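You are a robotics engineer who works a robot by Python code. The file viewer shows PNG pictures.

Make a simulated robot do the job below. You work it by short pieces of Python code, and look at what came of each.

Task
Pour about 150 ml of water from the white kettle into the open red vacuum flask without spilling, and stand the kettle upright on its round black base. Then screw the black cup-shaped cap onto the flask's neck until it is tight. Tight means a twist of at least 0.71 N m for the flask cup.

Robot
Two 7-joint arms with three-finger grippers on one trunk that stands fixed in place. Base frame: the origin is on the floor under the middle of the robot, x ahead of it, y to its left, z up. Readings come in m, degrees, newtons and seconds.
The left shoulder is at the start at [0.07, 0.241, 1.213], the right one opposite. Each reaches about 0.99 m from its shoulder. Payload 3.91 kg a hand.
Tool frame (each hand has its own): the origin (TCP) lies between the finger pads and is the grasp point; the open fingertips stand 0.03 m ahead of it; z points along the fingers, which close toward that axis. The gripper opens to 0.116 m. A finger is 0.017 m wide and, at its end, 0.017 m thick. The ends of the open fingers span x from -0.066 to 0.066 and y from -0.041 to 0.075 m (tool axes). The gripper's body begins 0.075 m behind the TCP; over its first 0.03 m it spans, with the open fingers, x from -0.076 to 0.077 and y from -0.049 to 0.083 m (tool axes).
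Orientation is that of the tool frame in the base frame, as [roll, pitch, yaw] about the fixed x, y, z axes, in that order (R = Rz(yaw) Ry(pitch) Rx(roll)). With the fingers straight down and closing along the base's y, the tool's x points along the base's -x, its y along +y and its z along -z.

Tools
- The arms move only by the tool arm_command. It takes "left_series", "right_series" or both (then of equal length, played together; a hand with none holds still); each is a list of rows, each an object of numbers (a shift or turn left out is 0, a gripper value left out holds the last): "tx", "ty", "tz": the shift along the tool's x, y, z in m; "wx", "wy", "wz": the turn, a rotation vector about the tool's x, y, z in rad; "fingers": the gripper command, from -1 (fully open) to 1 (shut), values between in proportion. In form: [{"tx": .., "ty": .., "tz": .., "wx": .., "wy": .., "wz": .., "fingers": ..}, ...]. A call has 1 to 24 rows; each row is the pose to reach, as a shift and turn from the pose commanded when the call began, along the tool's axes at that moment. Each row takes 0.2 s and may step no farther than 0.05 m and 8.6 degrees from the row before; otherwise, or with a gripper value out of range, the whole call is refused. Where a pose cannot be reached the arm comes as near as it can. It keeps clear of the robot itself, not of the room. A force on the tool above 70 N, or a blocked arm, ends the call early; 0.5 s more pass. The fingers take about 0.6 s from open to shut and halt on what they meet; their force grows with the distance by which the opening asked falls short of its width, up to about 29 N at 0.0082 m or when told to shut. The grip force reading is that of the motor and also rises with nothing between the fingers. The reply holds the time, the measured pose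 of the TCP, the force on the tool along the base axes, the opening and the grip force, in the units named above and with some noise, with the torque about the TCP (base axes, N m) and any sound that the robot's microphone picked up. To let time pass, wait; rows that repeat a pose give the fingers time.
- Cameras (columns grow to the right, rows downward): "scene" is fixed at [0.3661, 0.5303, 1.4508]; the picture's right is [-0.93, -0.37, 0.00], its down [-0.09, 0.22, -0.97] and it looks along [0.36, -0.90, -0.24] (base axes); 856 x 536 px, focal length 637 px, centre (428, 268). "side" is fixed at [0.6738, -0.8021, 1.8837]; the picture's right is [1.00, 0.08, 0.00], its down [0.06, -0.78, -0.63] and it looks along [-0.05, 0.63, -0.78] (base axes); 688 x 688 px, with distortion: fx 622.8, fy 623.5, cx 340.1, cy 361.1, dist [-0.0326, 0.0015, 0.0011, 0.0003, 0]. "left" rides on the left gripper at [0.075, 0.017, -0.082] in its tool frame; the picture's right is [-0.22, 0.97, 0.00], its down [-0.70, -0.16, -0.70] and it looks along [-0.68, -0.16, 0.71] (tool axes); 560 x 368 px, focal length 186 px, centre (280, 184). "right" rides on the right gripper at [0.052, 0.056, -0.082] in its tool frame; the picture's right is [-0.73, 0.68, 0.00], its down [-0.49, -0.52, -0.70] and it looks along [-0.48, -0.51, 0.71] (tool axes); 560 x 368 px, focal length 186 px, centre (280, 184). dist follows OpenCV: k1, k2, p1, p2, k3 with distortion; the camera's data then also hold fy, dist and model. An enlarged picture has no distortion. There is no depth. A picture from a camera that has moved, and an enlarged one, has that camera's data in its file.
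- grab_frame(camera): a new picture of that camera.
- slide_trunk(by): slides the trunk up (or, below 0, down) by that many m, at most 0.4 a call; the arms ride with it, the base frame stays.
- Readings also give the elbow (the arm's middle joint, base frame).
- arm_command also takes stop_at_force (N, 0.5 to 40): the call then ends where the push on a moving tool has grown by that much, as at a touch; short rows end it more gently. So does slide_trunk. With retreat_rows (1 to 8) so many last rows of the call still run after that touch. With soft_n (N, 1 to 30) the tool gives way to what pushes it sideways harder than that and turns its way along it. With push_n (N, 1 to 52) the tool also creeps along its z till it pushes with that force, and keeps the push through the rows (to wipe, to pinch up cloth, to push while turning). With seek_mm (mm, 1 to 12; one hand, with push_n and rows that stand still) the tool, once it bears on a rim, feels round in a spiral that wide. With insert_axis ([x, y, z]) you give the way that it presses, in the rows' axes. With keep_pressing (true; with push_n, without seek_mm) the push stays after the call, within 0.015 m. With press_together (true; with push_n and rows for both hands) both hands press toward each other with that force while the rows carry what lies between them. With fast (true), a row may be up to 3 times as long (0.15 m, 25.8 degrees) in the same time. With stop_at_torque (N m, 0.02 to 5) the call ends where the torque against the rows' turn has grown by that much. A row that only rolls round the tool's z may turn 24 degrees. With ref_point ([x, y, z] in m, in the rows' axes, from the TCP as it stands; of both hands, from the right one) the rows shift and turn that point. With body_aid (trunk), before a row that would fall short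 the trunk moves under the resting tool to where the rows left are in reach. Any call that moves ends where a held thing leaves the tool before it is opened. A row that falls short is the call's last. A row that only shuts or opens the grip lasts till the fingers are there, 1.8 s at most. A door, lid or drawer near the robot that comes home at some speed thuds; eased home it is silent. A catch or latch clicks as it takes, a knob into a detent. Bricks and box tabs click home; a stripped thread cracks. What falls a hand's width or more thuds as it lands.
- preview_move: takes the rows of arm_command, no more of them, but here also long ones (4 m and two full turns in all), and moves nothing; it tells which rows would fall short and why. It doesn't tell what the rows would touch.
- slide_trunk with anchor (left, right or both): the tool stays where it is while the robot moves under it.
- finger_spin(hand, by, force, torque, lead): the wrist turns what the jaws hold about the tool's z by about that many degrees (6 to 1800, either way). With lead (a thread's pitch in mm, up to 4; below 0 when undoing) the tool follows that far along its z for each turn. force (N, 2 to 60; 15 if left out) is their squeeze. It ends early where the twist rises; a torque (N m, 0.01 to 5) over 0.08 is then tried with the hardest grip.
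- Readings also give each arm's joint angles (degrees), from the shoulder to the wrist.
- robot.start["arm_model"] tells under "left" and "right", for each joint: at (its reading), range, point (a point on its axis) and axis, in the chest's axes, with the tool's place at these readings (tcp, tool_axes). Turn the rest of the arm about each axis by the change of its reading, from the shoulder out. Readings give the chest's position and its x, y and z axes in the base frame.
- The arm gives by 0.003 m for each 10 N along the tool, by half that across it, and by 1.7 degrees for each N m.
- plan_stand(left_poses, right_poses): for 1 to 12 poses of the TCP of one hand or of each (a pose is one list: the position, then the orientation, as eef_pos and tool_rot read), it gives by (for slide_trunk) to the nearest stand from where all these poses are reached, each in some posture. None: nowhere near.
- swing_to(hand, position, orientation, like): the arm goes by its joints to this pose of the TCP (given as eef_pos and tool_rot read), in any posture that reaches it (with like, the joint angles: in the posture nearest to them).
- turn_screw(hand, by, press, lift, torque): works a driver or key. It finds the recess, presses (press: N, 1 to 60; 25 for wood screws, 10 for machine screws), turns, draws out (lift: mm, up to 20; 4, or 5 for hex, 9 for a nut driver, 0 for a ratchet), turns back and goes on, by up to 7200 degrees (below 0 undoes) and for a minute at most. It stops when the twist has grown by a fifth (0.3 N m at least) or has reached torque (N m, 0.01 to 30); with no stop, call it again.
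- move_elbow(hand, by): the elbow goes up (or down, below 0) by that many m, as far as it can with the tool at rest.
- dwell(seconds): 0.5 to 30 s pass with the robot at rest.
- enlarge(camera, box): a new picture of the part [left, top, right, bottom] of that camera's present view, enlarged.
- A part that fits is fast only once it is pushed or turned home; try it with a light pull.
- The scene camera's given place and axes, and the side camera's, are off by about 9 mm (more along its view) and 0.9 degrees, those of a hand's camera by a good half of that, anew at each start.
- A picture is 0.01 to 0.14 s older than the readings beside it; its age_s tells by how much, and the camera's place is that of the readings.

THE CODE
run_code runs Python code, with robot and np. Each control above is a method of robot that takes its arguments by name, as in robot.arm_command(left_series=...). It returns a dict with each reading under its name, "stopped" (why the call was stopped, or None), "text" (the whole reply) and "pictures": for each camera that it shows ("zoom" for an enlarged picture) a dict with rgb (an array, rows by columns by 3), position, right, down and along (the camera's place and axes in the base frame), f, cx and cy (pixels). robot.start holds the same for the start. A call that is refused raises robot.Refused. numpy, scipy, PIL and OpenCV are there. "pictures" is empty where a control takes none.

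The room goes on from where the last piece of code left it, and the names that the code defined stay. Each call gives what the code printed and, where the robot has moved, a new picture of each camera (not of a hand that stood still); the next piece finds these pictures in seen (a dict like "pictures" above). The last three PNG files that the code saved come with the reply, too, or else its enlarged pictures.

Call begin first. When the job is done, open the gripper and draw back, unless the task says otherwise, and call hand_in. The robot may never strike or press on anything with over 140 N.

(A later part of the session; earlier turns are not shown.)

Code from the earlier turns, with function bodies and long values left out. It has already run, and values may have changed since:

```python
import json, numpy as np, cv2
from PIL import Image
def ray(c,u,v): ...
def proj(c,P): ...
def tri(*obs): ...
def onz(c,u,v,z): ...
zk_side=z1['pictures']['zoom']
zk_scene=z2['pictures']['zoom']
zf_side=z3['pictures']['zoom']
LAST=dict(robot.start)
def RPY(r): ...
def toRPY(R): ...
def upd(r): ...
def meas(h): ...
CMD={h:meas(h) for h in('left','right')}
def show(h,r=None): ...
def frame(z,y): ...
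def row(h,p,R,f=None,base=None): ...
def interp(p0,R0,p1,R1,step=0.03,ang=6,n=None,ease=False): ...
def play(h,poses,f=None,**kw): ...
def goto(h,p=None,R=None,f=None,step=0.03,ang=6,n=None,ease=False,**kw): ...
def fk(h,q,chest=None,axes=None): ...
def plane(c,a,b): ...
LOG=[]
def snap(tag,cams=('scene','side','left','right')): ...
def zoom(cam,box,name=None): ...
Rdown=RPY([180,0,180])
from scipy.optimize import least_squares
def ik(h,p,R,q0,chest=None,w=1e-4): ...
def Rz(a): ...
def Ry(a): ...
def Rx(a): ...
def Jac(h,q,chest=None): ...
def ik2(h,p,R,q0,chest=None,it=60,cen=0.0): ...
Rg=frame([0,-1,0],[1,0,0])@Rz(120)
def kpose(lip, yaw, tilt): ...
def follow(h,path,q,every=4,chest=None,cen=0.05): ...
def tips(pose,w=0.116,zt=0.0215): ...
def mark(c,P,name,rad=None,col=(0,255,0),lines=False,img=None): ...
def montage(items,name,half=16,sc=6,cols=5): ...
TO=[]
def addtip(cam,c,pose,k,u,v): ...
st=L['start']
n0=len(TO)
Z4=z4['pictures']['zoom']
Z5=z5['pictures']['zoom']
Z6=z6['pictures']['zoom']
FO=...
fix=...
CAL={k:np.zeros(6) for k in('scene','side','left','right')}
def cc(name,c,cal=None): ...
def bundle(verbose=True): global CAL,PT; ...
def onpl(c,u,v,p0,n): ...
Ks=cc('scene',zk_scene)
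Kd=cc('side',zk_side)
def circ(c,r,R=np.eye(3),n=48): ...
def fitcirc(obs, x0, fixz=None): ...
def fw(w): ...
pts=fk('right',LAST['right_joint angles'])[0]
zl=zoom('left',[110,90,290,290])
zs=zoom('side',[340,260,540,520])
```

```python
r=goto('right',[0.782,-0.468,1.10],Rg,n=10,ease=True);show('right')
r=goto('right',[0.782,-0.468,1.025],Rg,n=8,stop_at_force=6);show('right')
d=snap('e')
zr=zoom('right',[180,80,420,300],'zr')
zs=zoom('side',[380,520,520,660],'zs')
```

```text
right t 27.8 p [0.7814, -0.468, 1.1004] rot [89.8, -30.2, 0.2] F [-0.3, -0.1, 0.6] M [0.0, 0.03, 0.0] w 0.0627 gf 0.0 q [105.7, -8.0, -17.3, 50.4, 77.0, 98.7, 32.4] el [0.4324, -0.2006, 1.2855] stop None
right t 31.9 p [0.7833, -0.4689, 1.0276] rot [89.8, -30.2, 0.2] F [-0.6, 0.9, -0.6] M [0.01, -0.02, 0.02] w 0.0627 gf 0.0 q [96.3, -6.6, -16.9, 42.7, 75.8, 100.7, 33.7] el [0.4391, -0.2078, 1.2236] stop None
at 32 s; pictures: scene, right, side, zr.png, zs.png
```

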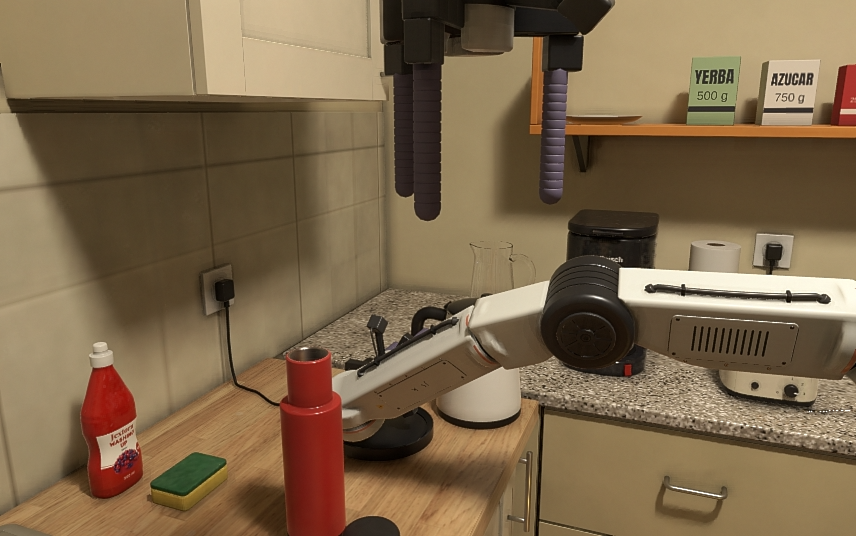

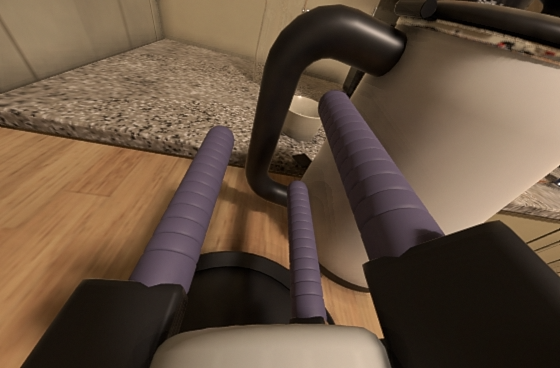

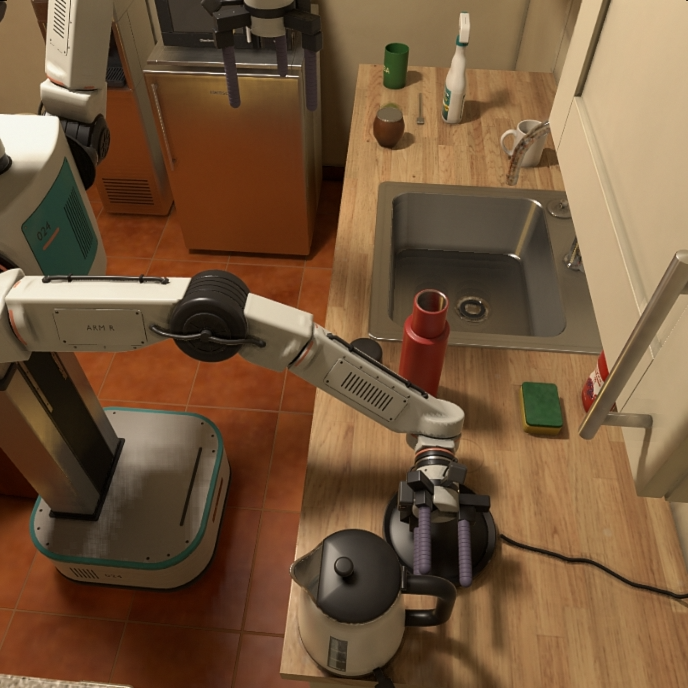

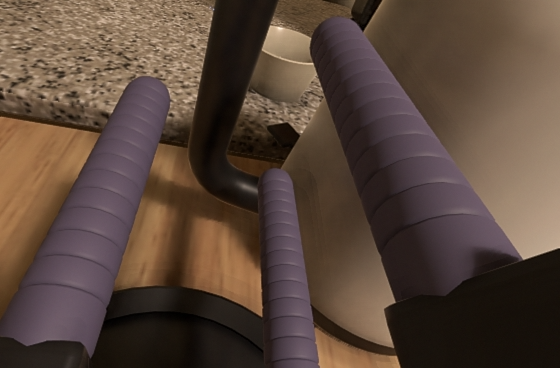

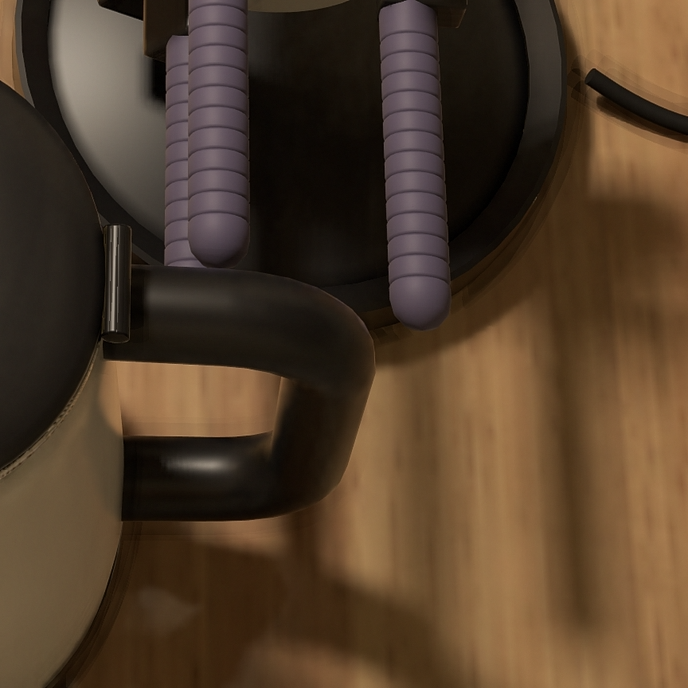

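```python
Ce=cc('right',d['right'])
for nm,uv in dict(o=(262,90),i=(292,100),o2=(249,160),i2=(272,160),topi=(345,62),topo=(335,5),corner=(310,68),body=(360,78)).items():
    print(nm,onpl(Ce,*uv,[0,-0.520,0],[0,1,0]))
hm=np.array([[0.742,-0.52,1.0875],[0.7675,-0.52,1.089],[0.785,-0.52,1.081],[0.792,-0.52,1.06],[0.7935,-0.52,1.025],[0.7955,-0.52,0.987],[0.789,-0.52,0.963],[0.755,-0.52,0.947]])
im=mark(Ce,hm,None,0.0113)
mark(Ce,tips(meas('right'),0.0627),'e',0.0085,(255,255,0),img=im)
r=goto('right',[0.782,-0.528,1.025],Rg,n=8,stop_at_force=3);show('right')
d=snap('f')
```

```text
o [ 0.8022 -0.52    1.0495]
i [ 0.7807 -0.52    1.0478]
o2 [ 0.8039 -0.52    0.989 ]
i2 [ 0.784  -0.52    0.9937]
topi [ 0.7553 -0.52    1.077 ]
topo [ 0.7721 -0.52    1.0989]
corner [ 0.7751 -0.52    1.0691]
body [ 0.7417 -0.52    1.0711]
right t 34.7 p [0.7819, -0.5282, 1.0268] rot [89.8, -30.2, 0.1] F [-0.1, -0.2, 0.8] M [-0.02, -0.05, 0.02] w 0.0627 gf 0.0 q [95.8, -1.2, -16.6, 41.3, 74.2, 96.1, 35.4] el [0.4409, -0.2384, 1.221] stop None
at 35 s; pictures: scene, right, side, e.png
```

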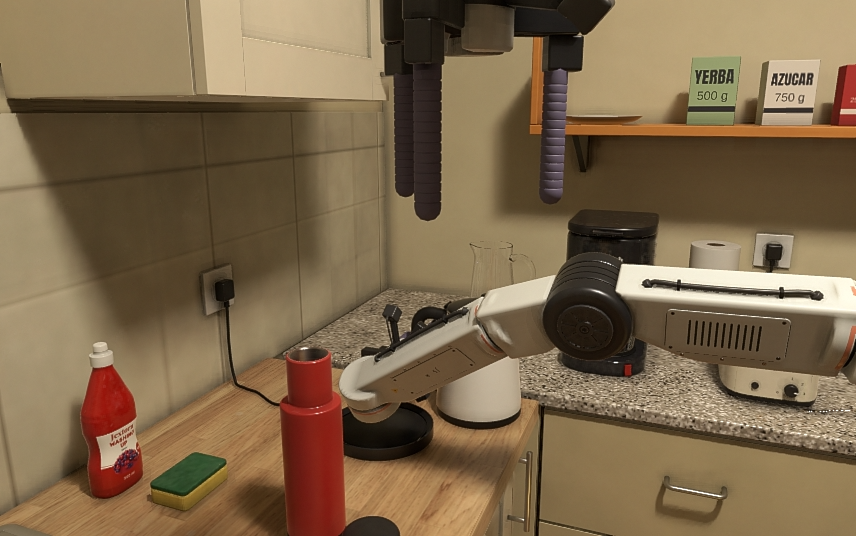

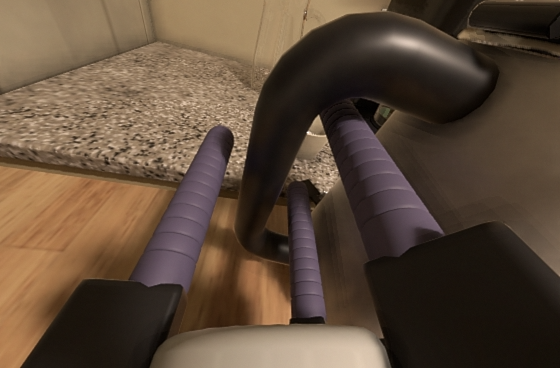

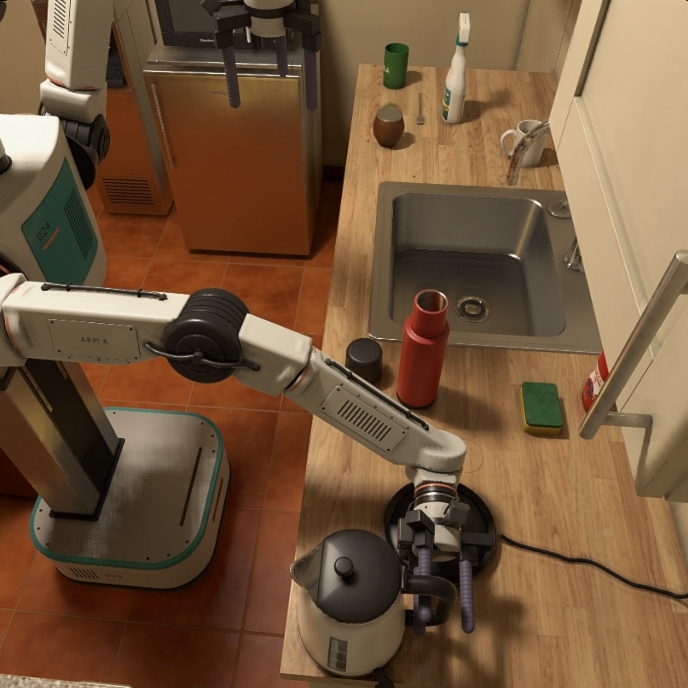

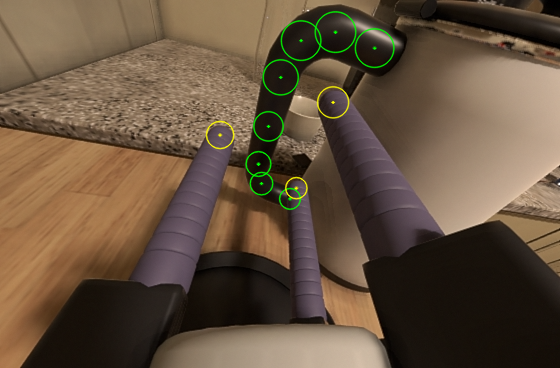

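```python
Rg2=Ry(-2.7)@Rg
r=goto('right',[0.7835,-0.528,1.028],Rg2,f=fw(0.046),n=5);show('right')
r=goto('right',[0.785,-0.528,1.0385],Rg2,n=4,stop_at_force=3);show('right')
def hold(h,f=None,n=3,**kw): return play(h,[CMD[h]]*n,f,**kw)
r=hold('right',fw(0.038),3);show('right')
r=hold('right',1,4);show('right');print(r['text'])
d=snap('g')
```

```text
right t 35.8 p [0.7846, -0.5275, 1.0291] rot [90.0, -32.4, 0.1] F [-0.8, -0.4, 0.7] M [-0.01, -0.01, 0.0] w 0.0461 gf 0.0 q [95.6, -1.0, -16.4, 40.4, 74.1, 96.3, 37.0] el [0.4429, -0.2418, 1.2199] stop None
right t 36.9 p [0.7859, -0.5277, 1.0408] rot [89.9, -32.4, 0.1] F [0.2, -0.3, -0.7] M [-0.03, 0.03, -0.03] w 0.0461 gf 0.1 q [96.9, -1.1, -16.3, 41.5, 74.0, 96.1, 36.9] el [0.4433, -0.2426, 1.2296] stop None
right t 37.9 p [0.786, -0.5276, 1.0411] rot [90.2, -32.9, -0.2] F [0.4, 0.1, -0.1] M [0.02, 0.01, 0.0] w 0.038 gf 0.0 q [97.1, -1.1, -16.2, 41.6, 74.1, 96.0, 37.3] el [0.4419, -0.2424, 1.2283] stop None
right t 39.1 p [0.7861, -0.5276, 1.0406] rot [90.2, -33.2, -0.3] F [0.6, 0.2, -0.1] M [0.01, -0.27, 0.05] w 0.0355 gf 28.8 q [97.0, -1.1, -16.2, 41.6, 74.0, 96.0, 37.7] el [0.4399, -0.2409, 1.2268] stop None
time_s: 39.1
left_eef_pos: [0.5043, 0.0982, 1.4159]
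left_tool_rot: [179.8, -0.1, 180.0]
left_contact_force: [-0.4, -0.2, -0.2]
left_mean force: [0.14, -0.05, 0.19]
left_moment: [0.0, 0.0, -0.01]
left_grip_width: 0.116
left_gripper_force: 0.0
left_joint angles: [166.4, 14.3, 40.1, 80.7, 21.1, -120.1, 76.4]
left_elbow: [0.1799, 0.3133, 1.5621]
right_eef_pos: [0.7861, -0.5276, 1.0406]
right_tool_rot: [90.2, -33.2, -0.3]
right_contact_force: [0.6, 0.2, -0.1]
right_mean force: [0.89, 0.18, -0.07]
right_moment: [0.01, -0.27, 0.05]
right_grip_width: 0.0355
right_gripper_force: 28.8
right_joint angles: [97.0, -1.1, -16.2, 41.6, 74.0, 96.0, 37.7]
right_elbow: [0.4399, -0.2409, 1.2268]
right joints allow a turn about the tool's z of: [140.0, -210.0]
trunk travel left (down, up): [-0.75, 0.09]
chest position: [0.0052, -0.0002, 1.214]
chest axes: [[1.0, 0.0001, -0.0046], [-0.0001, 1.0, 0.0003], [0.0046, -0.0003, 1.0]]
at 39 s; pictures: scene, right, side
```

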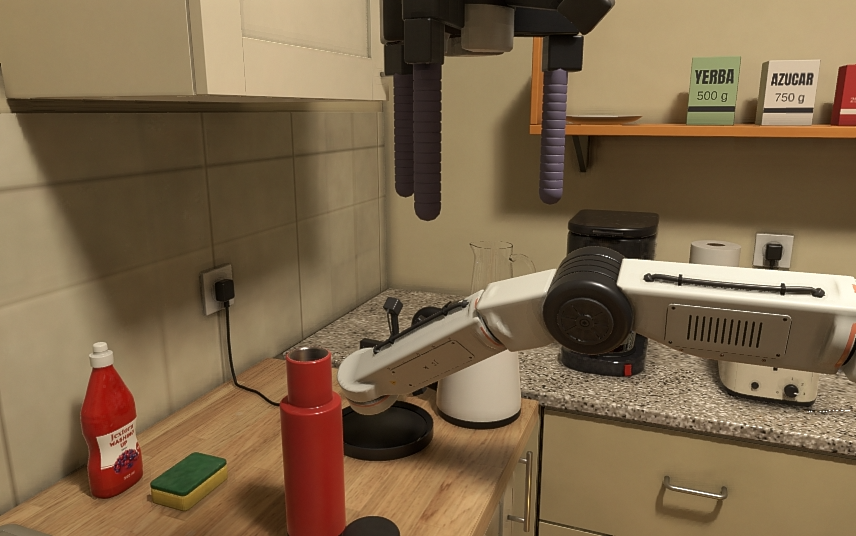

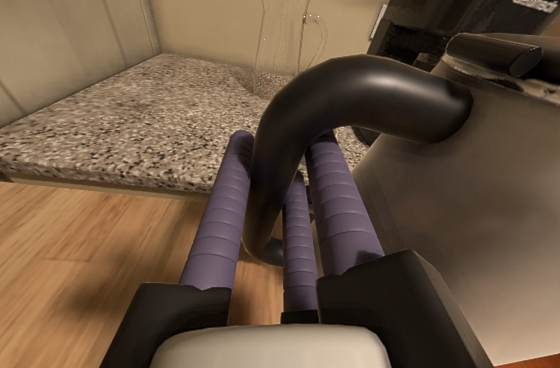

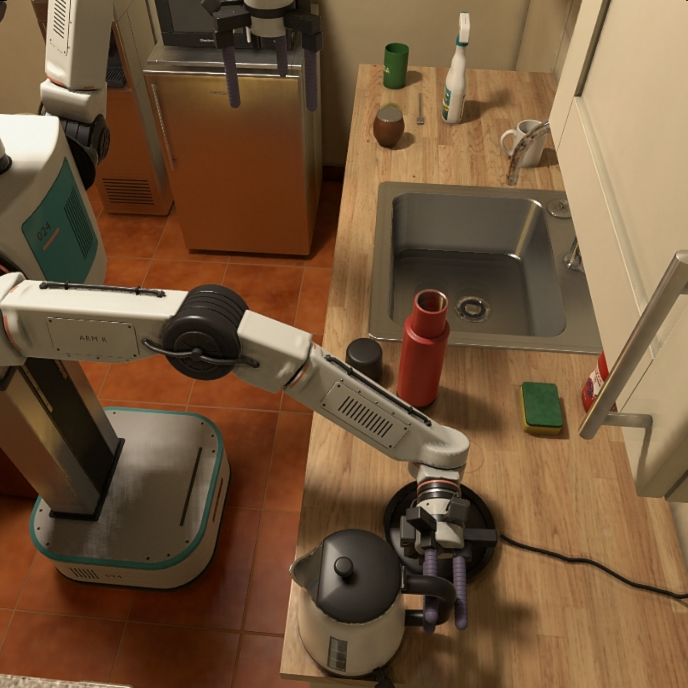

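```python
G0=meas('right')
r=goto('right',[0.785,-0.528,1.0485],Ry(1.0)@Rg2,n=5);show('right')
r=goto('right',[0.785,-0.528,1.0635],Ry(2.5)@Rg2,n=6);show('right')
d1=snap('h')
r=upd(robot.dwell(seconds=4));show('right');print(r['right_mean force'])
d=snap('i')
Image.fromarray(np.hstack([LOG[-3]['right']['rgb'],d1['right']['rgb']])).save('cmp.png')
```

```text
right t 40.5 p [0.7862, -0.5296, 1.0472] rot [89.8, -34.2, 0.4] F [-1.0, -0.5, -12.9] M [-0.12, -1.4, -0.01] w 0.0355 gf 29.1 q [98.5, -1.3, -16.2, 43.3, 73.5, 95.7, 39.2] el [0.4404, -0.2402, 1.2363] stop None
right t 42.8 p [0.7842, -0.5272, 1.0658] rot [89.8, -30.5, 0.2] F [0.3, 0.4, -13.3] M [-0.08, -1.4, -0.01] w 0.0355 gf 28.9 q [101.2, -1.8, -16.1, 46.0, 73.5, 95.6, 35.4] el [0.4383, -0.2373, 1.2552] stop None
right t 46.8 p [0.7845, -0.5274, 1.0653] rot [89.8, -30.5, 0.2] F [-0.6, -0.8, -13.9] M [-0.07, -1.43, 0.02] w 0.0355 gf 28.6 q [101.1, -1.8, -16.1, 46.0, 73.5, 95.6, 35.4] el [0.4383, -0.2373, 1.2552] stop None
[-0.02, 0.06, -13.73]
at 47 s; pictures: scene, right, side, cmp.png
```

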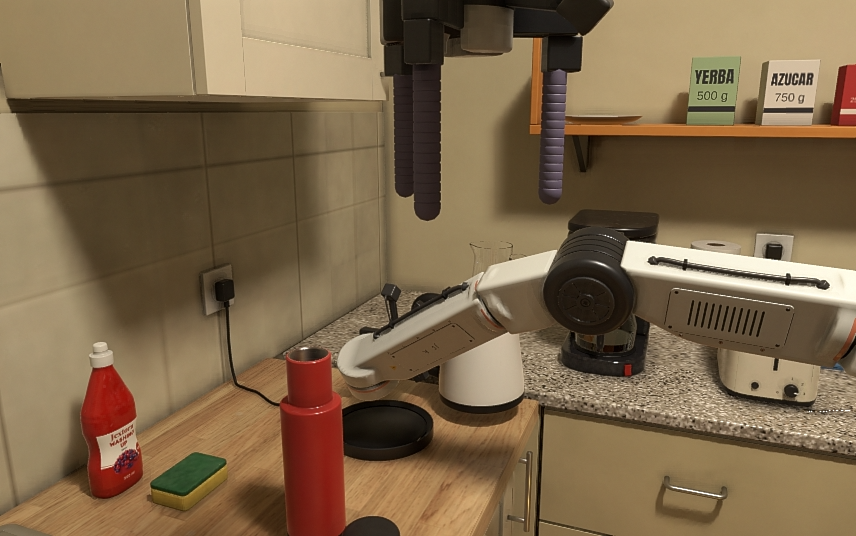

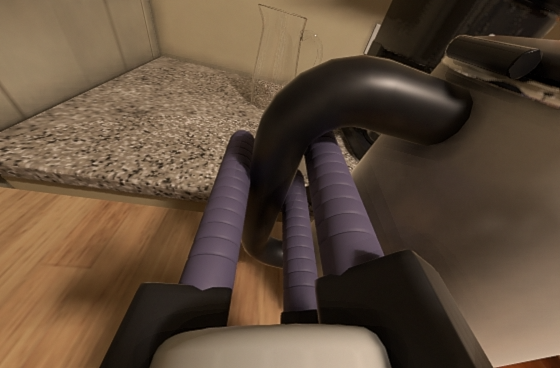

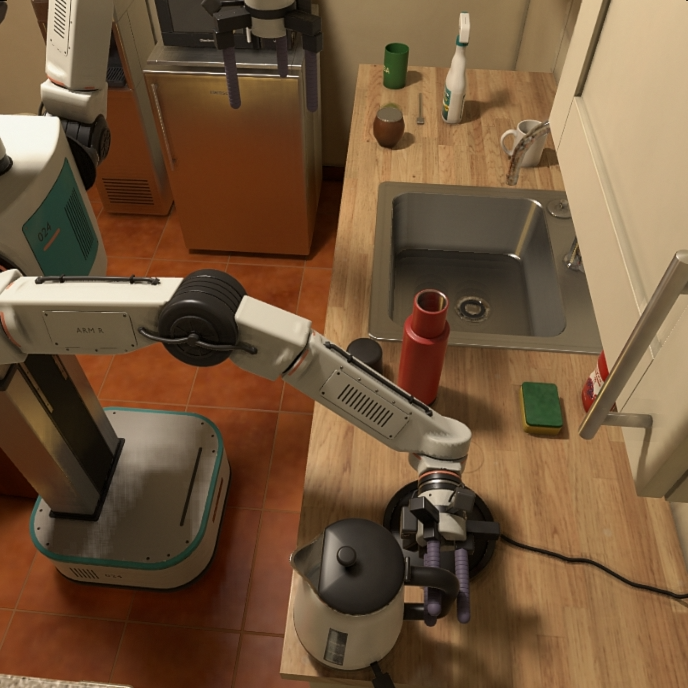

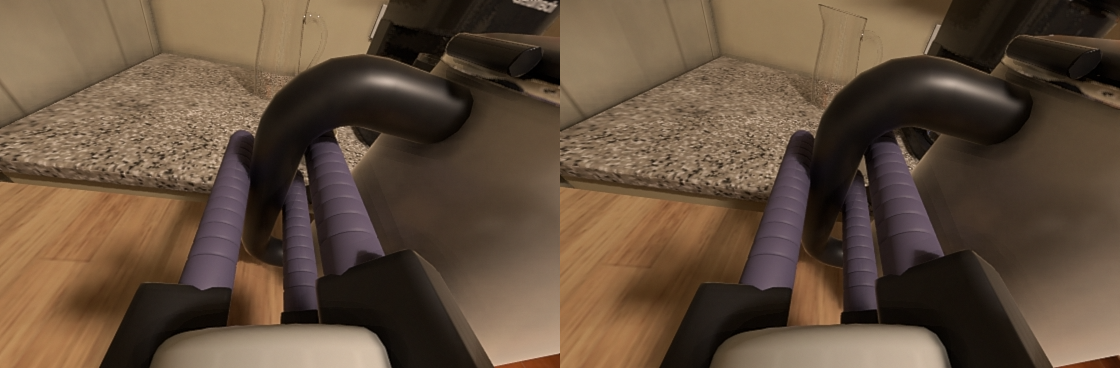

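```python
Kb0=np.array([0.670,-0.5197,0.909])
def totool(P): return G0[1].T@(np.array(P)-G0[0])
K_bot=totool(Kb0);K_lip=totool([0.5897,-0.519,1.104]);K_R=G0[1].T  # kettle axes (=base axes at start) in tool frame
Sd=cc('side',st['side']);Sl=cc('left',st['left'])
print('faucet end',tri((Sd,512,182),(Sl,385,232)),'top',tri((Sd,535,135),(Sl,384,260)))
print('bottle top',tri((cc('scene',st['scene']),100,345),(Sl,265,244)))
zt=np.array([0.5,-0.8,-0.3]);zt/=np.linalg.norm(zt)
xt=np.array([0.85,0.53,0.0]);xt-=zt*(xt@zt);xt/=np.linalg.norm(xt)
RLv=np.stack([xt,np.cross(zt,xt),zt],1)
PLv=np.array([0.81,0.17,1.27])
print(toRPY(RLv))
for a in (0,-30,-60,-90):
    R_=RLv@Rz(a)
    print(a,robot.preview_move(left_series=[row('left',[0.6,0.3,1.38],Rdown),row('left',PLv,R_)])['text'])
    follow('left',interp(*CMD['left'],[0.6,0.3,1.38],Rdown,n=6)+interp(np.array([0.6,0.3,1.38]),Rdown,PLv,R_,n=18),LAST['left_joint angles'],every=8)
```

```text
faucet end (array([0.9386, 0.2853, 1.1798]), array([0.0449, 0.0449])) top (array([0.9498, 0.2664, 1.2713]), array([0.0236, 0.0236]))
bottle top (array([ 1.0989, -0.0912,  1.1301]), array([0.002, 0.002]))
[107.6406  -0.0175  31.9998]
0 every row is in reach
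7 [0.6233 0.2856 1.3678] [ 151.   36.   49.   77.  -14. -117.   53.] 0.0 el [0.244  0.4391 1.4782] wr [0.5835 0.2791 1.5891] dq 9
15 [0.7167 0.2278 1.3189] [126.  55.  78.  98. -67. -72.  -6.] 0.0 el [0.27   0.5244 1.3516] wr [0.5584 0.2867 1.4676] dq 10
23 [0.81 0.17 1.27] [  92.   48.  104.   75.  -35.  -53. -120.] 0.0 el [0.3464 0.4921 1.2334] wr [0.6963 0.3518 1.3381] dq 14
-30 every row is in reach
7 [0.6233 0.2856 1.3678] [ 151.   36.   49.   76.  -11. -116.   55.] 0.0 el [0.2441 0.4405 1.4771] wr [0.5867 0.2885 1.5898] dq 8
15 [0.7167 0.2278 1.3189] [127.  54.  77.  93. -56. -73.   3.] 0.0 el [0.2726 0.5197 1.3576] wr [0.5759 0.3034 1.4773] dq 8
23 [0.81 0.17 1.27] [ 94.  48. 101.  75. -33. -52. -92.] 0.0 el [0.3448 0.4931 1.2401] wr [0.6963 0.3518 1.3382] dq 12
-60 every row is in reach
7 [0.6233 0.2856 1.3678] [ 151.   36.   48.   75.   -9. -117.   57.] 0.0 el [0.2449 0.44   1.477 ] wr [0.5908 0.2963 1.5902] dq 7
15 [0.7167 0.2278 1.3189] [129.  52.  74.  89. -47. -74.  13.] 0.0 el [0.2754 0.5136 1.3652] wr [0.5927 0.3176 1.4838] dq 7
23 [0.81 0.17 1.27] [ 96.  48.  98.  75. -30. -51. -64.] 0.0 el [0.3429 0.4942 1.2491] wr [0.6963 0.3518 1.3382] dq 11
-90 every row is in reach
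7 [0.6233 0.2856 1.3678] [ 151.   36.   47.   74.   -6. -117.   59.] 0.0 el [0.2462 0.4381 1.4776] wr [0.5956 0.3028 1.5904] dq 6
15 [0.7167 0.2278 1.3189] [130.  50.  71.  84. -37. -76.  24.] 0.0 el [0.2785 0.5061 1.3741] wr [0.6089 0.33   1.4879] dq 5
23 [0.81 0.17 1.27] [ 99.  48.  93.  75. -26. -49. -36.] 0.0 el [0.3404 0.4949 1.2608] wr [0.6964 0.3518 1.3382] dq 9
at 47 s; pictures: scene, side
```

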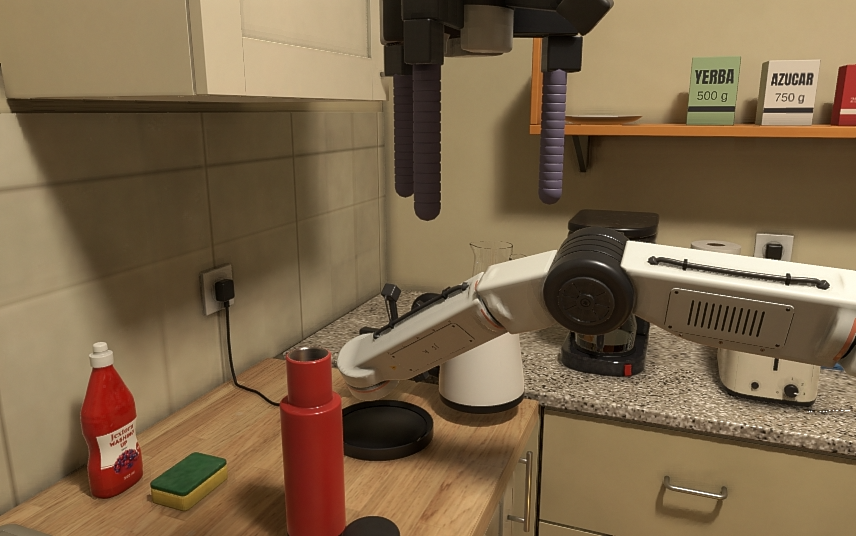

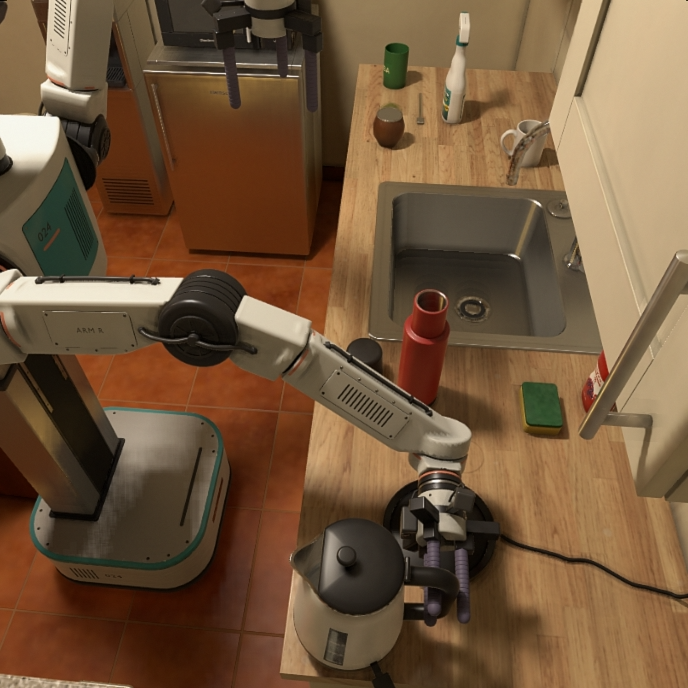

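```python
RL1=RLv@Rz(-13);PL1=np.array([0.77,0.19,1.27])
r=goto('left',[0.6,0.28,1.38],Rdown,ease=True);show('left')
r=goto('left',PL1,RL1,ease=True);show('left');show('right')
d=snap('j')
```

```text
left t 50.1 p [0.5989, 0.2823, 1.3808] rot [179.8, -0.1, 180.0] F [0.5, 0.3, -0.4] M [0.04, -0.02, -0.03] w 0.116 gf 0.0 q [154.2, 30.4, 41.2, 71.7, 5.6, -128.2, 68.8] el [0.2373, 0.4105, 1.4991] stop None
left t 58.8 p [0.7682, 0.1907, 1.27] rot [108.0, 12.5, 35.9] F [0.2, 0.6, 0.5] M [0.01, -0.01, 0.05] w 0.116 gf 0.1 q [96.9, 55.9, 98.3, 84.5, -31.5, -49.7, -107.9] el [0.3017, 0.5324, 1.2451] stop None
right t 58.8 p [0.7861, -0.5255, 1.0665] rot [89.8, -30.5, 0.2] F [-0.5, 0.3, -13.4] M [-0.11, -1.41, 0.0] w 0.0355 gf 29.3 q [101.7, -1.9, -16.1, 46.5, 73.5, 95.6, 35.5] el [0.4368, -0.239, 1.2554] stop None
at 59 s; pictures: scene, left, side
```

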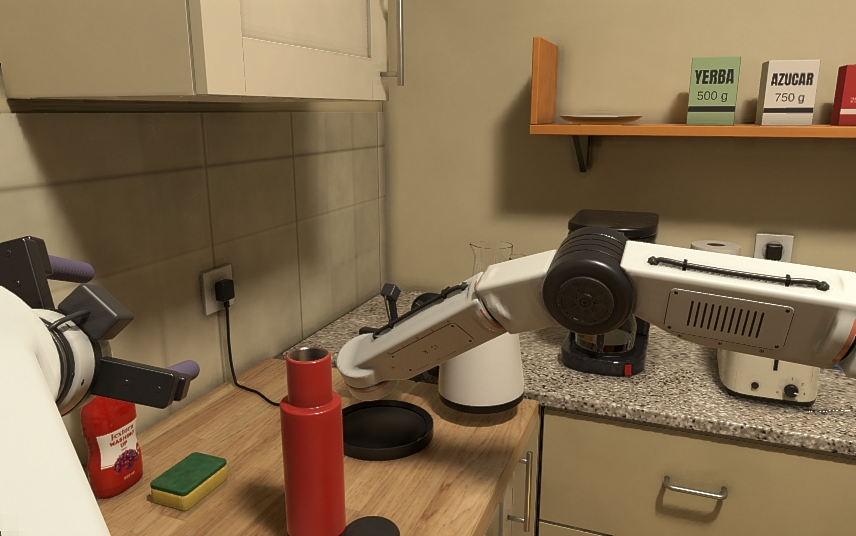

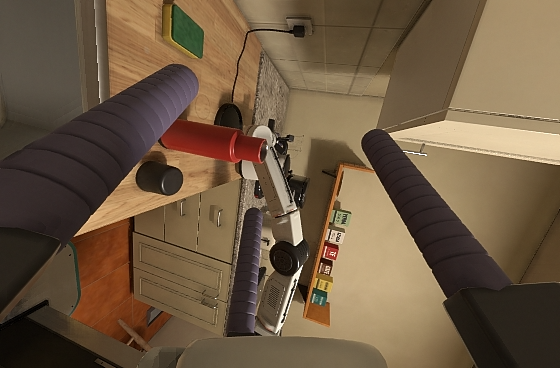

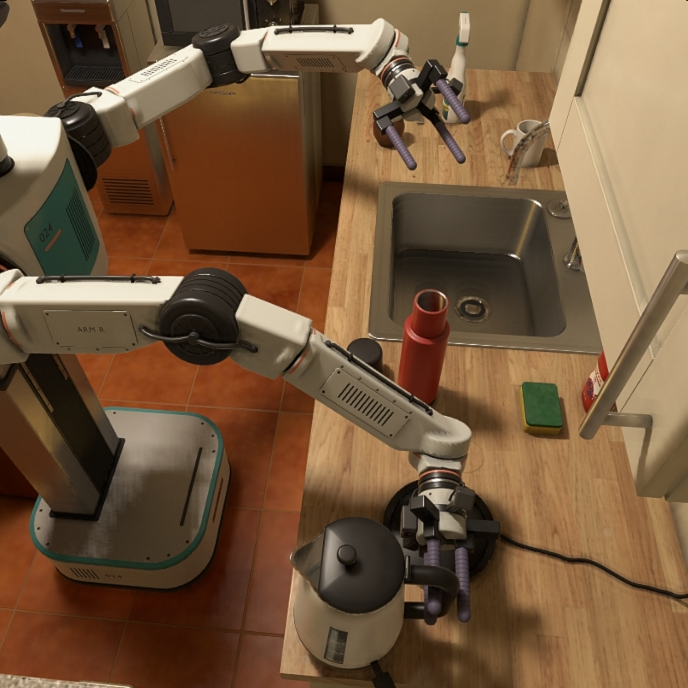

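```python
def kp(Kpt,P,yaw,tilt):
    R=Rz(yaw)@Ry(-tilt)@G0[1]
    return np.array(P,float)-R@Kpt,R
way=[kp(K_bot,[0.668,-0.515,1.04],0,-1),kp(K_bot,[0.66,-0.42,1.11],45,-1),kp(K_bot,[0.66,-0.30,1.21],90,-1),kp(K_bot,[0.65,-0.12,1.21],112,-1),kp(K_bot,[0.62,0.02,1.21],138,-1)]
mouth=np.array([0.7627,-0.0965,1.164])
way2=[kp(K_lip,mouth+[-0.02,0.02,0.07],138,45),kp(K_lip,mouth+[0,0,0.02],138,60),kp(K_lip,mouth+[0,0,0.02],138,85)]
print(robot.preview_move(right_series=[row('right',*w) for w in way+way2])['text'])
for w in way[:3]:
    r=goto('right',*w,n=22,ease=True);show('right')
    if r['stopped']:break
d=snap('k')
```

```text
every row is in reach
right t 64.1 p [0.7858, -0.5211, 1.1716] rot [90.2, -32.3, 0.0] F [-0.5, -0.3, -13.9] M [-0.09, -1.41, 0.01] w 0.0355 gf 28.8 q [113.0, -3.3, -16.5, 52.1, 74.5, 94.5, 31.6] el [0.4232, -0.2274, 1.325] stop None
right t 69.5 p [0.7475, -0.3403, 1.2404] rot [90.2, -32.1, 44.9] F [-0.6, 0.7, -13.4] M [0.9, -1.04, 0.02] w 0.0355 gf 28.9 q [148.1, -9.0, 1.6, 104.6, 43.2, 71.1, 69.5] el [0.2925, -0.1799, 1.5082] stop None
right t 74.5 p [0.6672, -0.18, 1.3409] rot [90.7, -32.5, 89.5] F [0.7, 0.1, -13.6] M [1.32, -0.12, -0.02] w 0.0355 gf 28.8 q [170.0, 22.3, 21.1, 128.0, 7.2, 58.2, 66.3] el [0.1607, -0.3697, 1.5517] stop None
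at 74 s; pictures: scene, right, side
```

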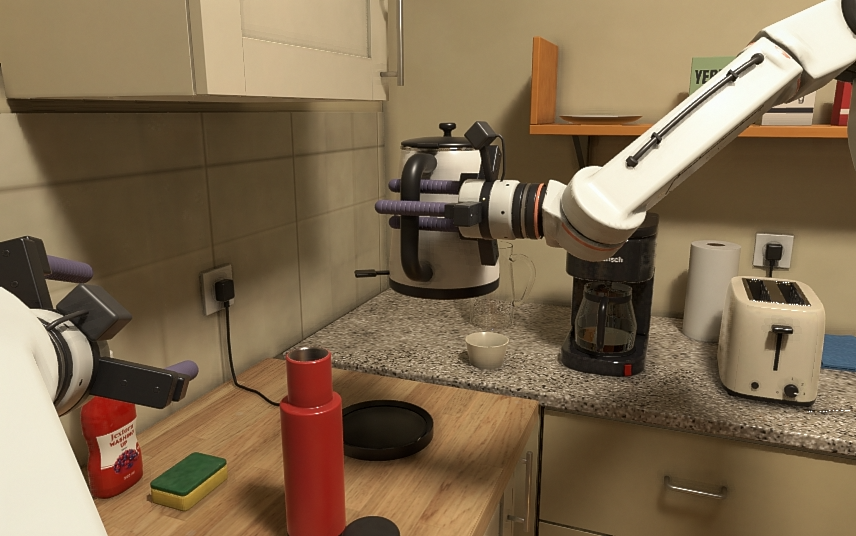

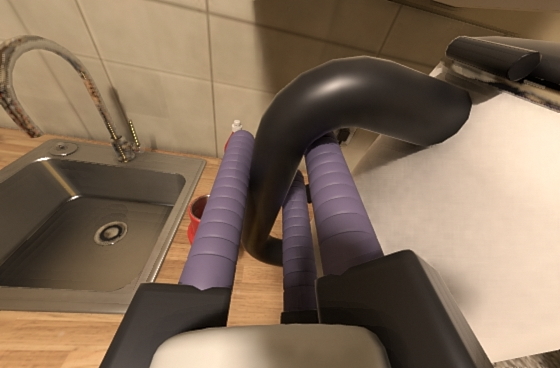

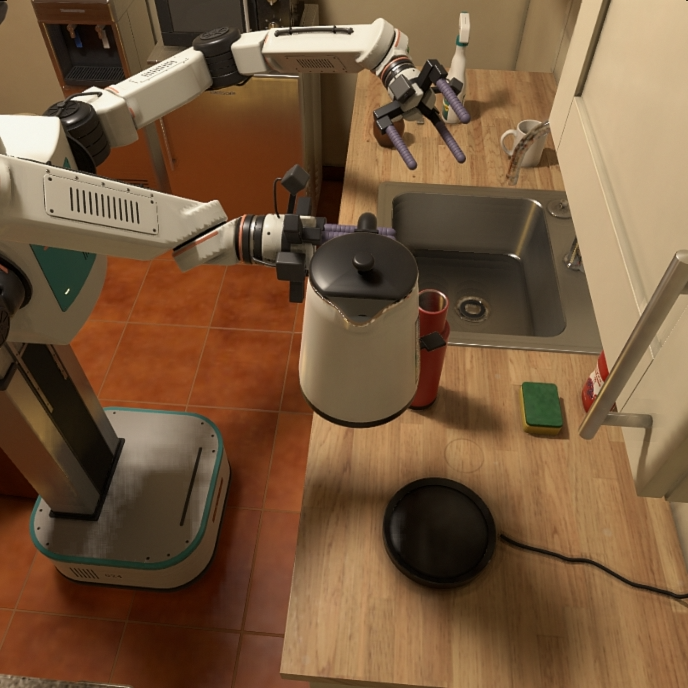

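```python
lev=tri((cc('scene',d['scene']),355,273),(cc('side',d['side']),444,340));print(lev)
p,R=meas('right');K_lev=R.T@(lev[0]-p);print('lever in kettle',G0[1]@(K_lev-K_bot))
def kmodel(pose):
    p,R=pose;Rk=R@G0[1].T;b=p+R@K_bot
    return np.vstack([circ(b,0.08,Rk,36),circ(b+Rk@[0,0,0.1],0.072,Rk,36),circ(b+Rk@[0,0,0.19],0.064,Rk,36),p+R@K_lip,p+R@K_lev,b+Rk@[-0.0115,0,0.222]])
def hmodel(pose,w=0.116):
    p,R=pose;out=[]
    for a in np.radians([90,210,330]):
        u=np.array([np.cos(a),np.sin(a),0])
        out+=[u*(w/2+0.0085)+[0,0,z] for z in np.linspace(-0.075,0.03,8)]+[u*r_+[0,0,z] for r_ in(0.04,0.085) for z in(-0.075,-0.105)]
    return p+np.array(out)@R.T
from scipy.spatial.distance import cdist
fl=np.vstack([circ([mouth[0],mouth[1],z],0.036 if z<1.115 else 0.027) for z in np.arange(0.92,1.165,0.01)]+[circ(mouth,0.026)])
def clear(path):
    hl=hmodel(meas('left'))
    for i,w in enumerate(path):
        km=np.vstack([kmodel(w),hmodel(w,0.036)])
        print(i,'left %.3f flask %.3f'%(cdist(km,hl).min(),cdist(km,fl).min()),end=' | ')
    print()
ws=way[2:]+way2
for a_,b_ in zip(ws[:-1],ws[1:]):clear(interp(*a_,*b_,n=5))
zb1=zoom('side',[375,465,505,595],'zb1');zb2=zoom('scene',[325,385,445,470],'zb2')
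zs=zoom('side',[290,220,450,430]);mark(cc('side',zs),kmodel(meas('right')),'zs')
```

```text
(array([ 0.7701, -0.2361,  1.2326]), array([0.0009, 0.0009]))
lever in kettle [ 0.0612 -0.1115  0.0234]
0 left 0.277 flask 0.100 | 1 left 0.249 flask 0.075 | 2 left 0.221 flask 0.060 | 3 left 0.197 flask 0.050 | 4 left 0.162 flask 0.047 | 
0 left 0.130 flask 0.048 | 1 left 0.100 flask 0.052 | 2 left 0.078 flask 0.059 | 3 left 0.069 flask 0.073 | 4 left 0.071 flask 0.092 | 
0 left 0.073 flask 0.084 | 1 left 0.075 flask 0.092 | 2 left 0.076 flask 0.088 | 3 left 0.075 flask 0.076 | 4 left 0.072 flask 0.070 | 
0 left 0.070 flask 0.060 | 1 left 0.067 flask 0.050 | 2 left 0.064 flask 0.042 | 3 left 0.061 flask 0.036 | 4 left 0.057 flask 0.033 | 
0 left 0.049 flask 0.030 | 1 left 0.047 flask 0.028 | 2 left 0.052 flask 0.028 | 3 left 0.063 flask 0.030 | 4 left 0.075 flask 0.033 |
at 74 s; pictures: zb1.png, zb2.png, zs.png
```

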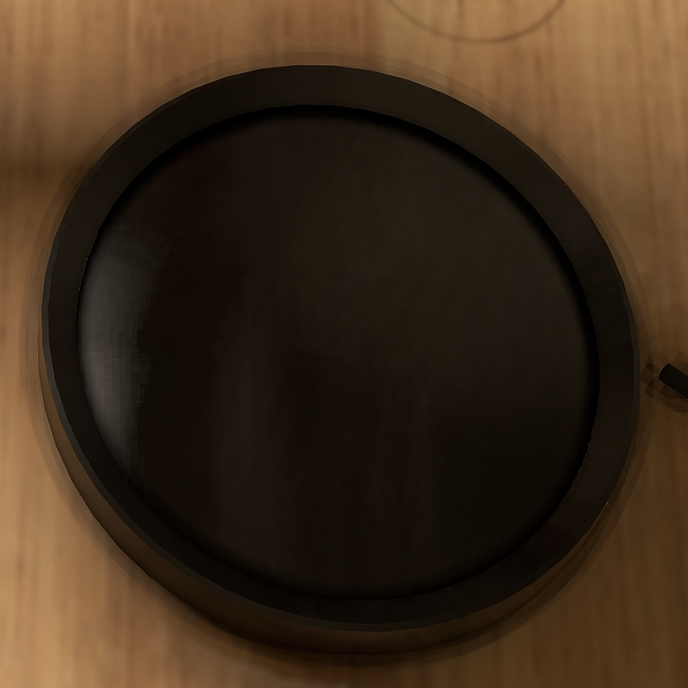

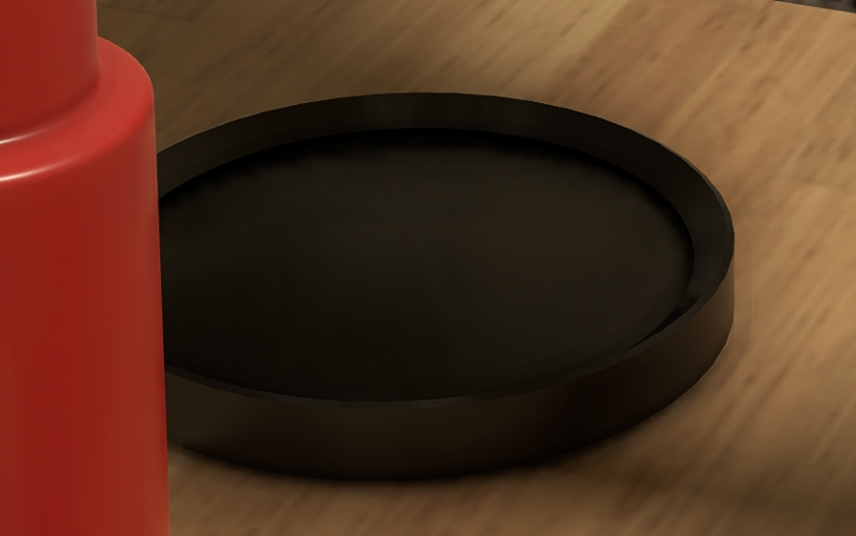

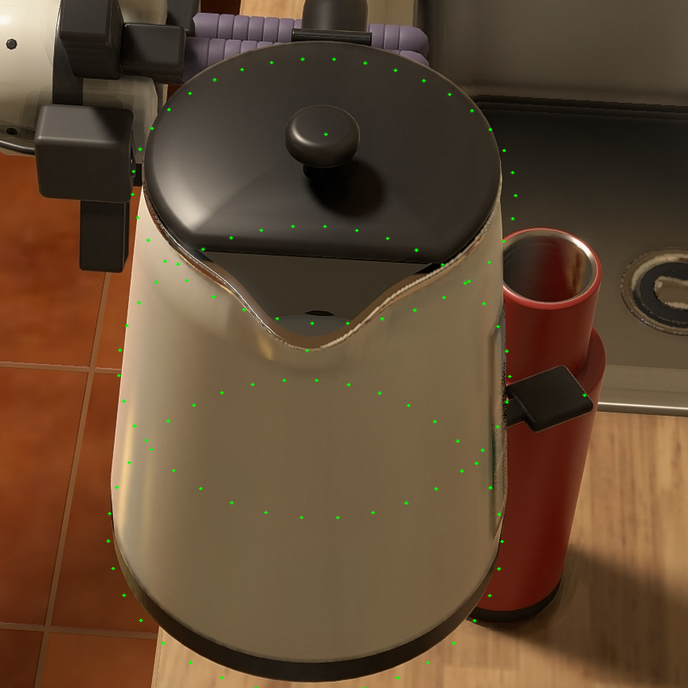

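```python
bs,rs=fitcirc([(cc('side',zb1),[(43,320),(75,205),(150,118),(310,65),(480,112),(590,215),(639,370),(607,505),(520,590),(375,631),(200,575),(95,470)]),(cc('scene',zb2),[(160,152),(280,103),(425,92),(600,117),(700,172),(734,240),(690,320),(560,385),(400,408),(250,399)])],[0.8,-0.37,0.93,0.09]);print(bs,rs)
for w in way[3:]:
    r=goto('right',*w,n=20,ease=True);show('right')
    if r['stopped']:break
def kstate(pose=None):
    p,R=pose or meas('right');Rk=R@G0[1].T;s=Rk@[-1,0,0];l=Rk@[0,-1,0]
    return p+R@K_lip,np.degrees(np.arctan2(l[1],l[0]))+90,np.degrees(np.arctan2(-s[2],(Rk@[0,0,1])[2])),np.degrees(np.arcsin(l[2]))
def kmove(lip,yaw,tilt,n=12,ease=True,tail=0,**kw):
    l0,y0,t0,_=kstate(CMD['right']);lip=np.array(lip,float)
    ss=np.arange(1,n+1)/n
    if ease:ss=ss*ss*(3-2*ss)
    path=[kp(K_lip,l0+(lip-l0)*s,y0+(yaw-y0)*s,t0+(tilt-t0)*s) for s in ss]
    return play('right',path+[path[-1]]*tail,**kw)
print(kstate())
r=kmove(mouth+[-0.012,0.011,0.075],138,40,n=24);show('right');print(kstate())
d=snap('l')
```

```text
[ 0.8011 -0.3717  0.9312  0.0903] [ 0.2 -1.2 -1.   0.1 -0.1  0.1 -0.3  0.4 -0.   0.2 -1.7 -2.  -1.9  2.2 -0.1  0.5  0.7  1.2  1.4  1.1 -0.3  0.6]
right t 78.8 p [0.6105, -0.0052, 1.3399] rot [90.3, -31.9, 111.5] F [-0.2, 0.2, -13.1] M [1.35, 0.46, 0.03] w 0.0355 gf 29.1 q [153.8, 31.1, 48.5, 129.8, 4.6, 59.9, 50.9] el [0.2356, -0.4099, 1.4994] stop None
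right t 83.5 p [0.5329, 0.1076, 1.3403] rot [90.6, -32.2, 137.5] F [-0.2, 0.1, -14.2] M [0.97, 0.95, 0.02] w 0.0355 gf 29.1 q [143.1, 33.2, 61.7, 130.3, -3.5, 42.2, 57.6] el [0.2786, -0.4198, 1.4639] stop None
(array([ 0.6726, -0.0291,  1.4072]), np.float64(138.01311275278277), np.float64(-0.9975846947133497), np.float64(-0.3437042492259616))
right t 88.5 p [0.6128, 0.051, 1.3181] rot [91.3, -73.0, 136.9] F [0.4, 0.3, -14.2] M [0.45, 0.37, 0.01] w 0.0355 gf 29.0 q [123.2, 45.0, 71.4, 123.3, -0.5, 30.1, 82.1] el [0.31, -0.4812, 1.3583] stop None
(array([ 0.7496, -0.0832,  1.2411]), np.float64(138.18242159824734), np.float64(39.803859639315505), np.float64(-0.12954393759155114))
at 89 s; pictures: scene, right, side
```

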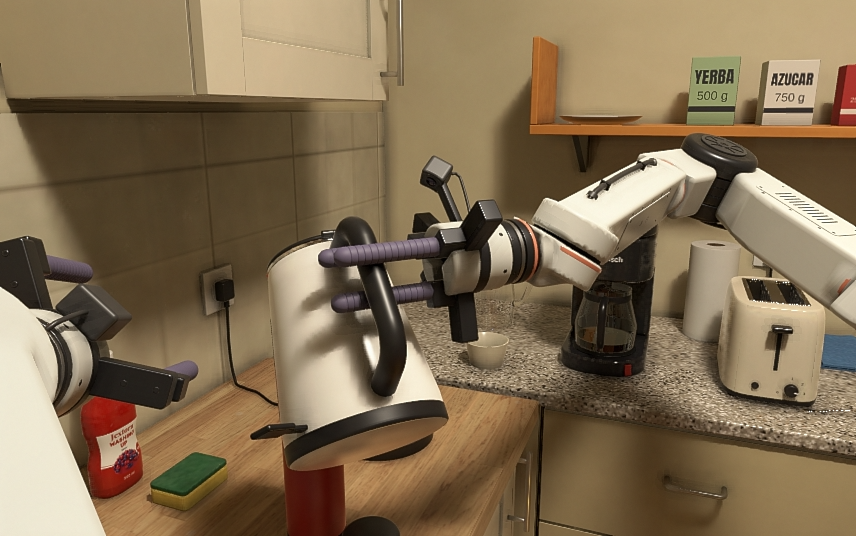

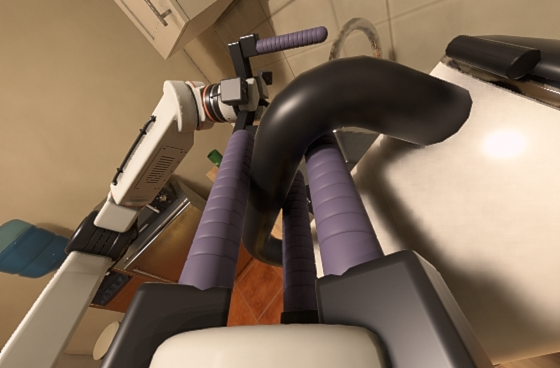

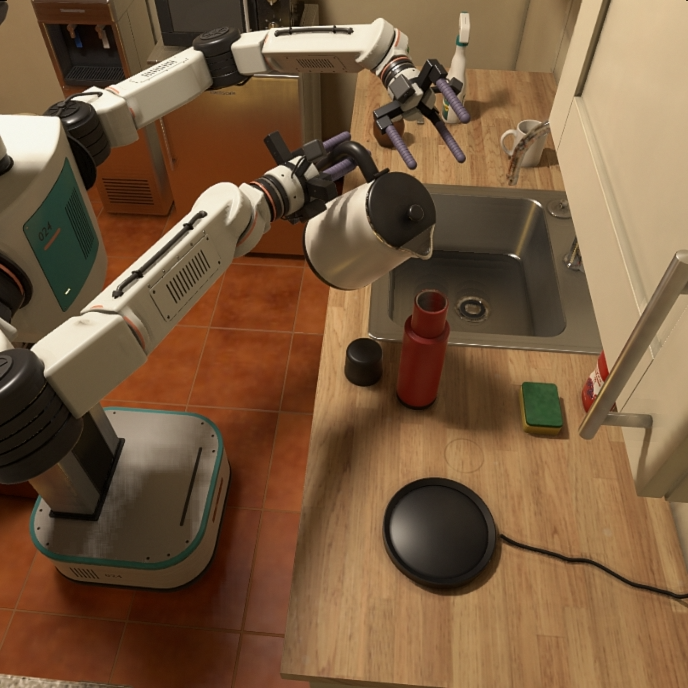

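```python
sdir=Rz(138)@np.array([-1.,0,0])
r=kmove(mouth-0.006*sdir+[0,0,0.03],138,46,n=14);show('right');print(kstate())
def weigh(h='right',t=8):
    r=upd(robot.dwell(seconds=t));return np.array(r[h+'_mean force'])
robot.dwell(seconds=2)
W=[weigh(t=10) for i in range(3)];print(W)
def look(tag='p',half=0.06,marks=True):
    ims=[];cs=[]
    for cam in('left','side'):
        c=cc(cam,LOG[-1][cam]);P=mouth+[0,0,0.02];u,v=proj(c,P)[0];hp=max(half*c['f']/((P-c['position'])@c['along']),31 if cam=='left' else 58)
        z=zoom(cam,[u-hp,v-hp,u+hp,v+hp]);z=cc(cam,z);cs.append(z)
        im=mark(z,np.vstack([circ(mouth,0.0215,n=12),mouth,kstate()[0]]),None) if marks else z['rgb']
        if cam=='left':im=cv2.resize(np.ascontiguousarray(np.rot90(im,1)),None,fx=688/560,fy=688/560,interpolation=cv2.INTER_CUBIC)
        ims.append(im)
    Image.fromarray(np.hstack([i[:688] for i in ims])).save(tag+'.png');return cs
d=snap('m');cs=look('p')
Image.fromarray(cs[0]['rgb']).save('pl.png')
print([proj(c,np.vstack([mouth,kstate()[0]])) for c in cs])
```

```text
right t 91.5 p [0.6264, 0.0375, 1.2921] rot [91.4, -79.1, 136.7] F [-0.3, -0.6, -14.6] M [0.31, 0.22, 0.02] w 0.0355 gf 28.1 q [116.2, 47.3, 74.3, 122.6, -3.4, 28.4, 86.0] el [0.322, -0.4945, 1.3263] stop None
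(array([ 0.7562, -0.0906,  1.1952]), np.float64(138.08712119302453), np.float64(45.90276753574468), np.float64(-0.011451115028893193))
[array([ -0.07,   0.  , -13.77]), array([  0.06,   0.08, -13.76]), array([ -0.05,   0.05, -13.79])]
[array([[232.6581, 176.9637],
       [306.2015, 211.3308]]), array([[337.8346, 398.2806],
       [326.0432, 296.7033]])]
at 124 s; pictures: scene, right, side, p.png, pl.png
```

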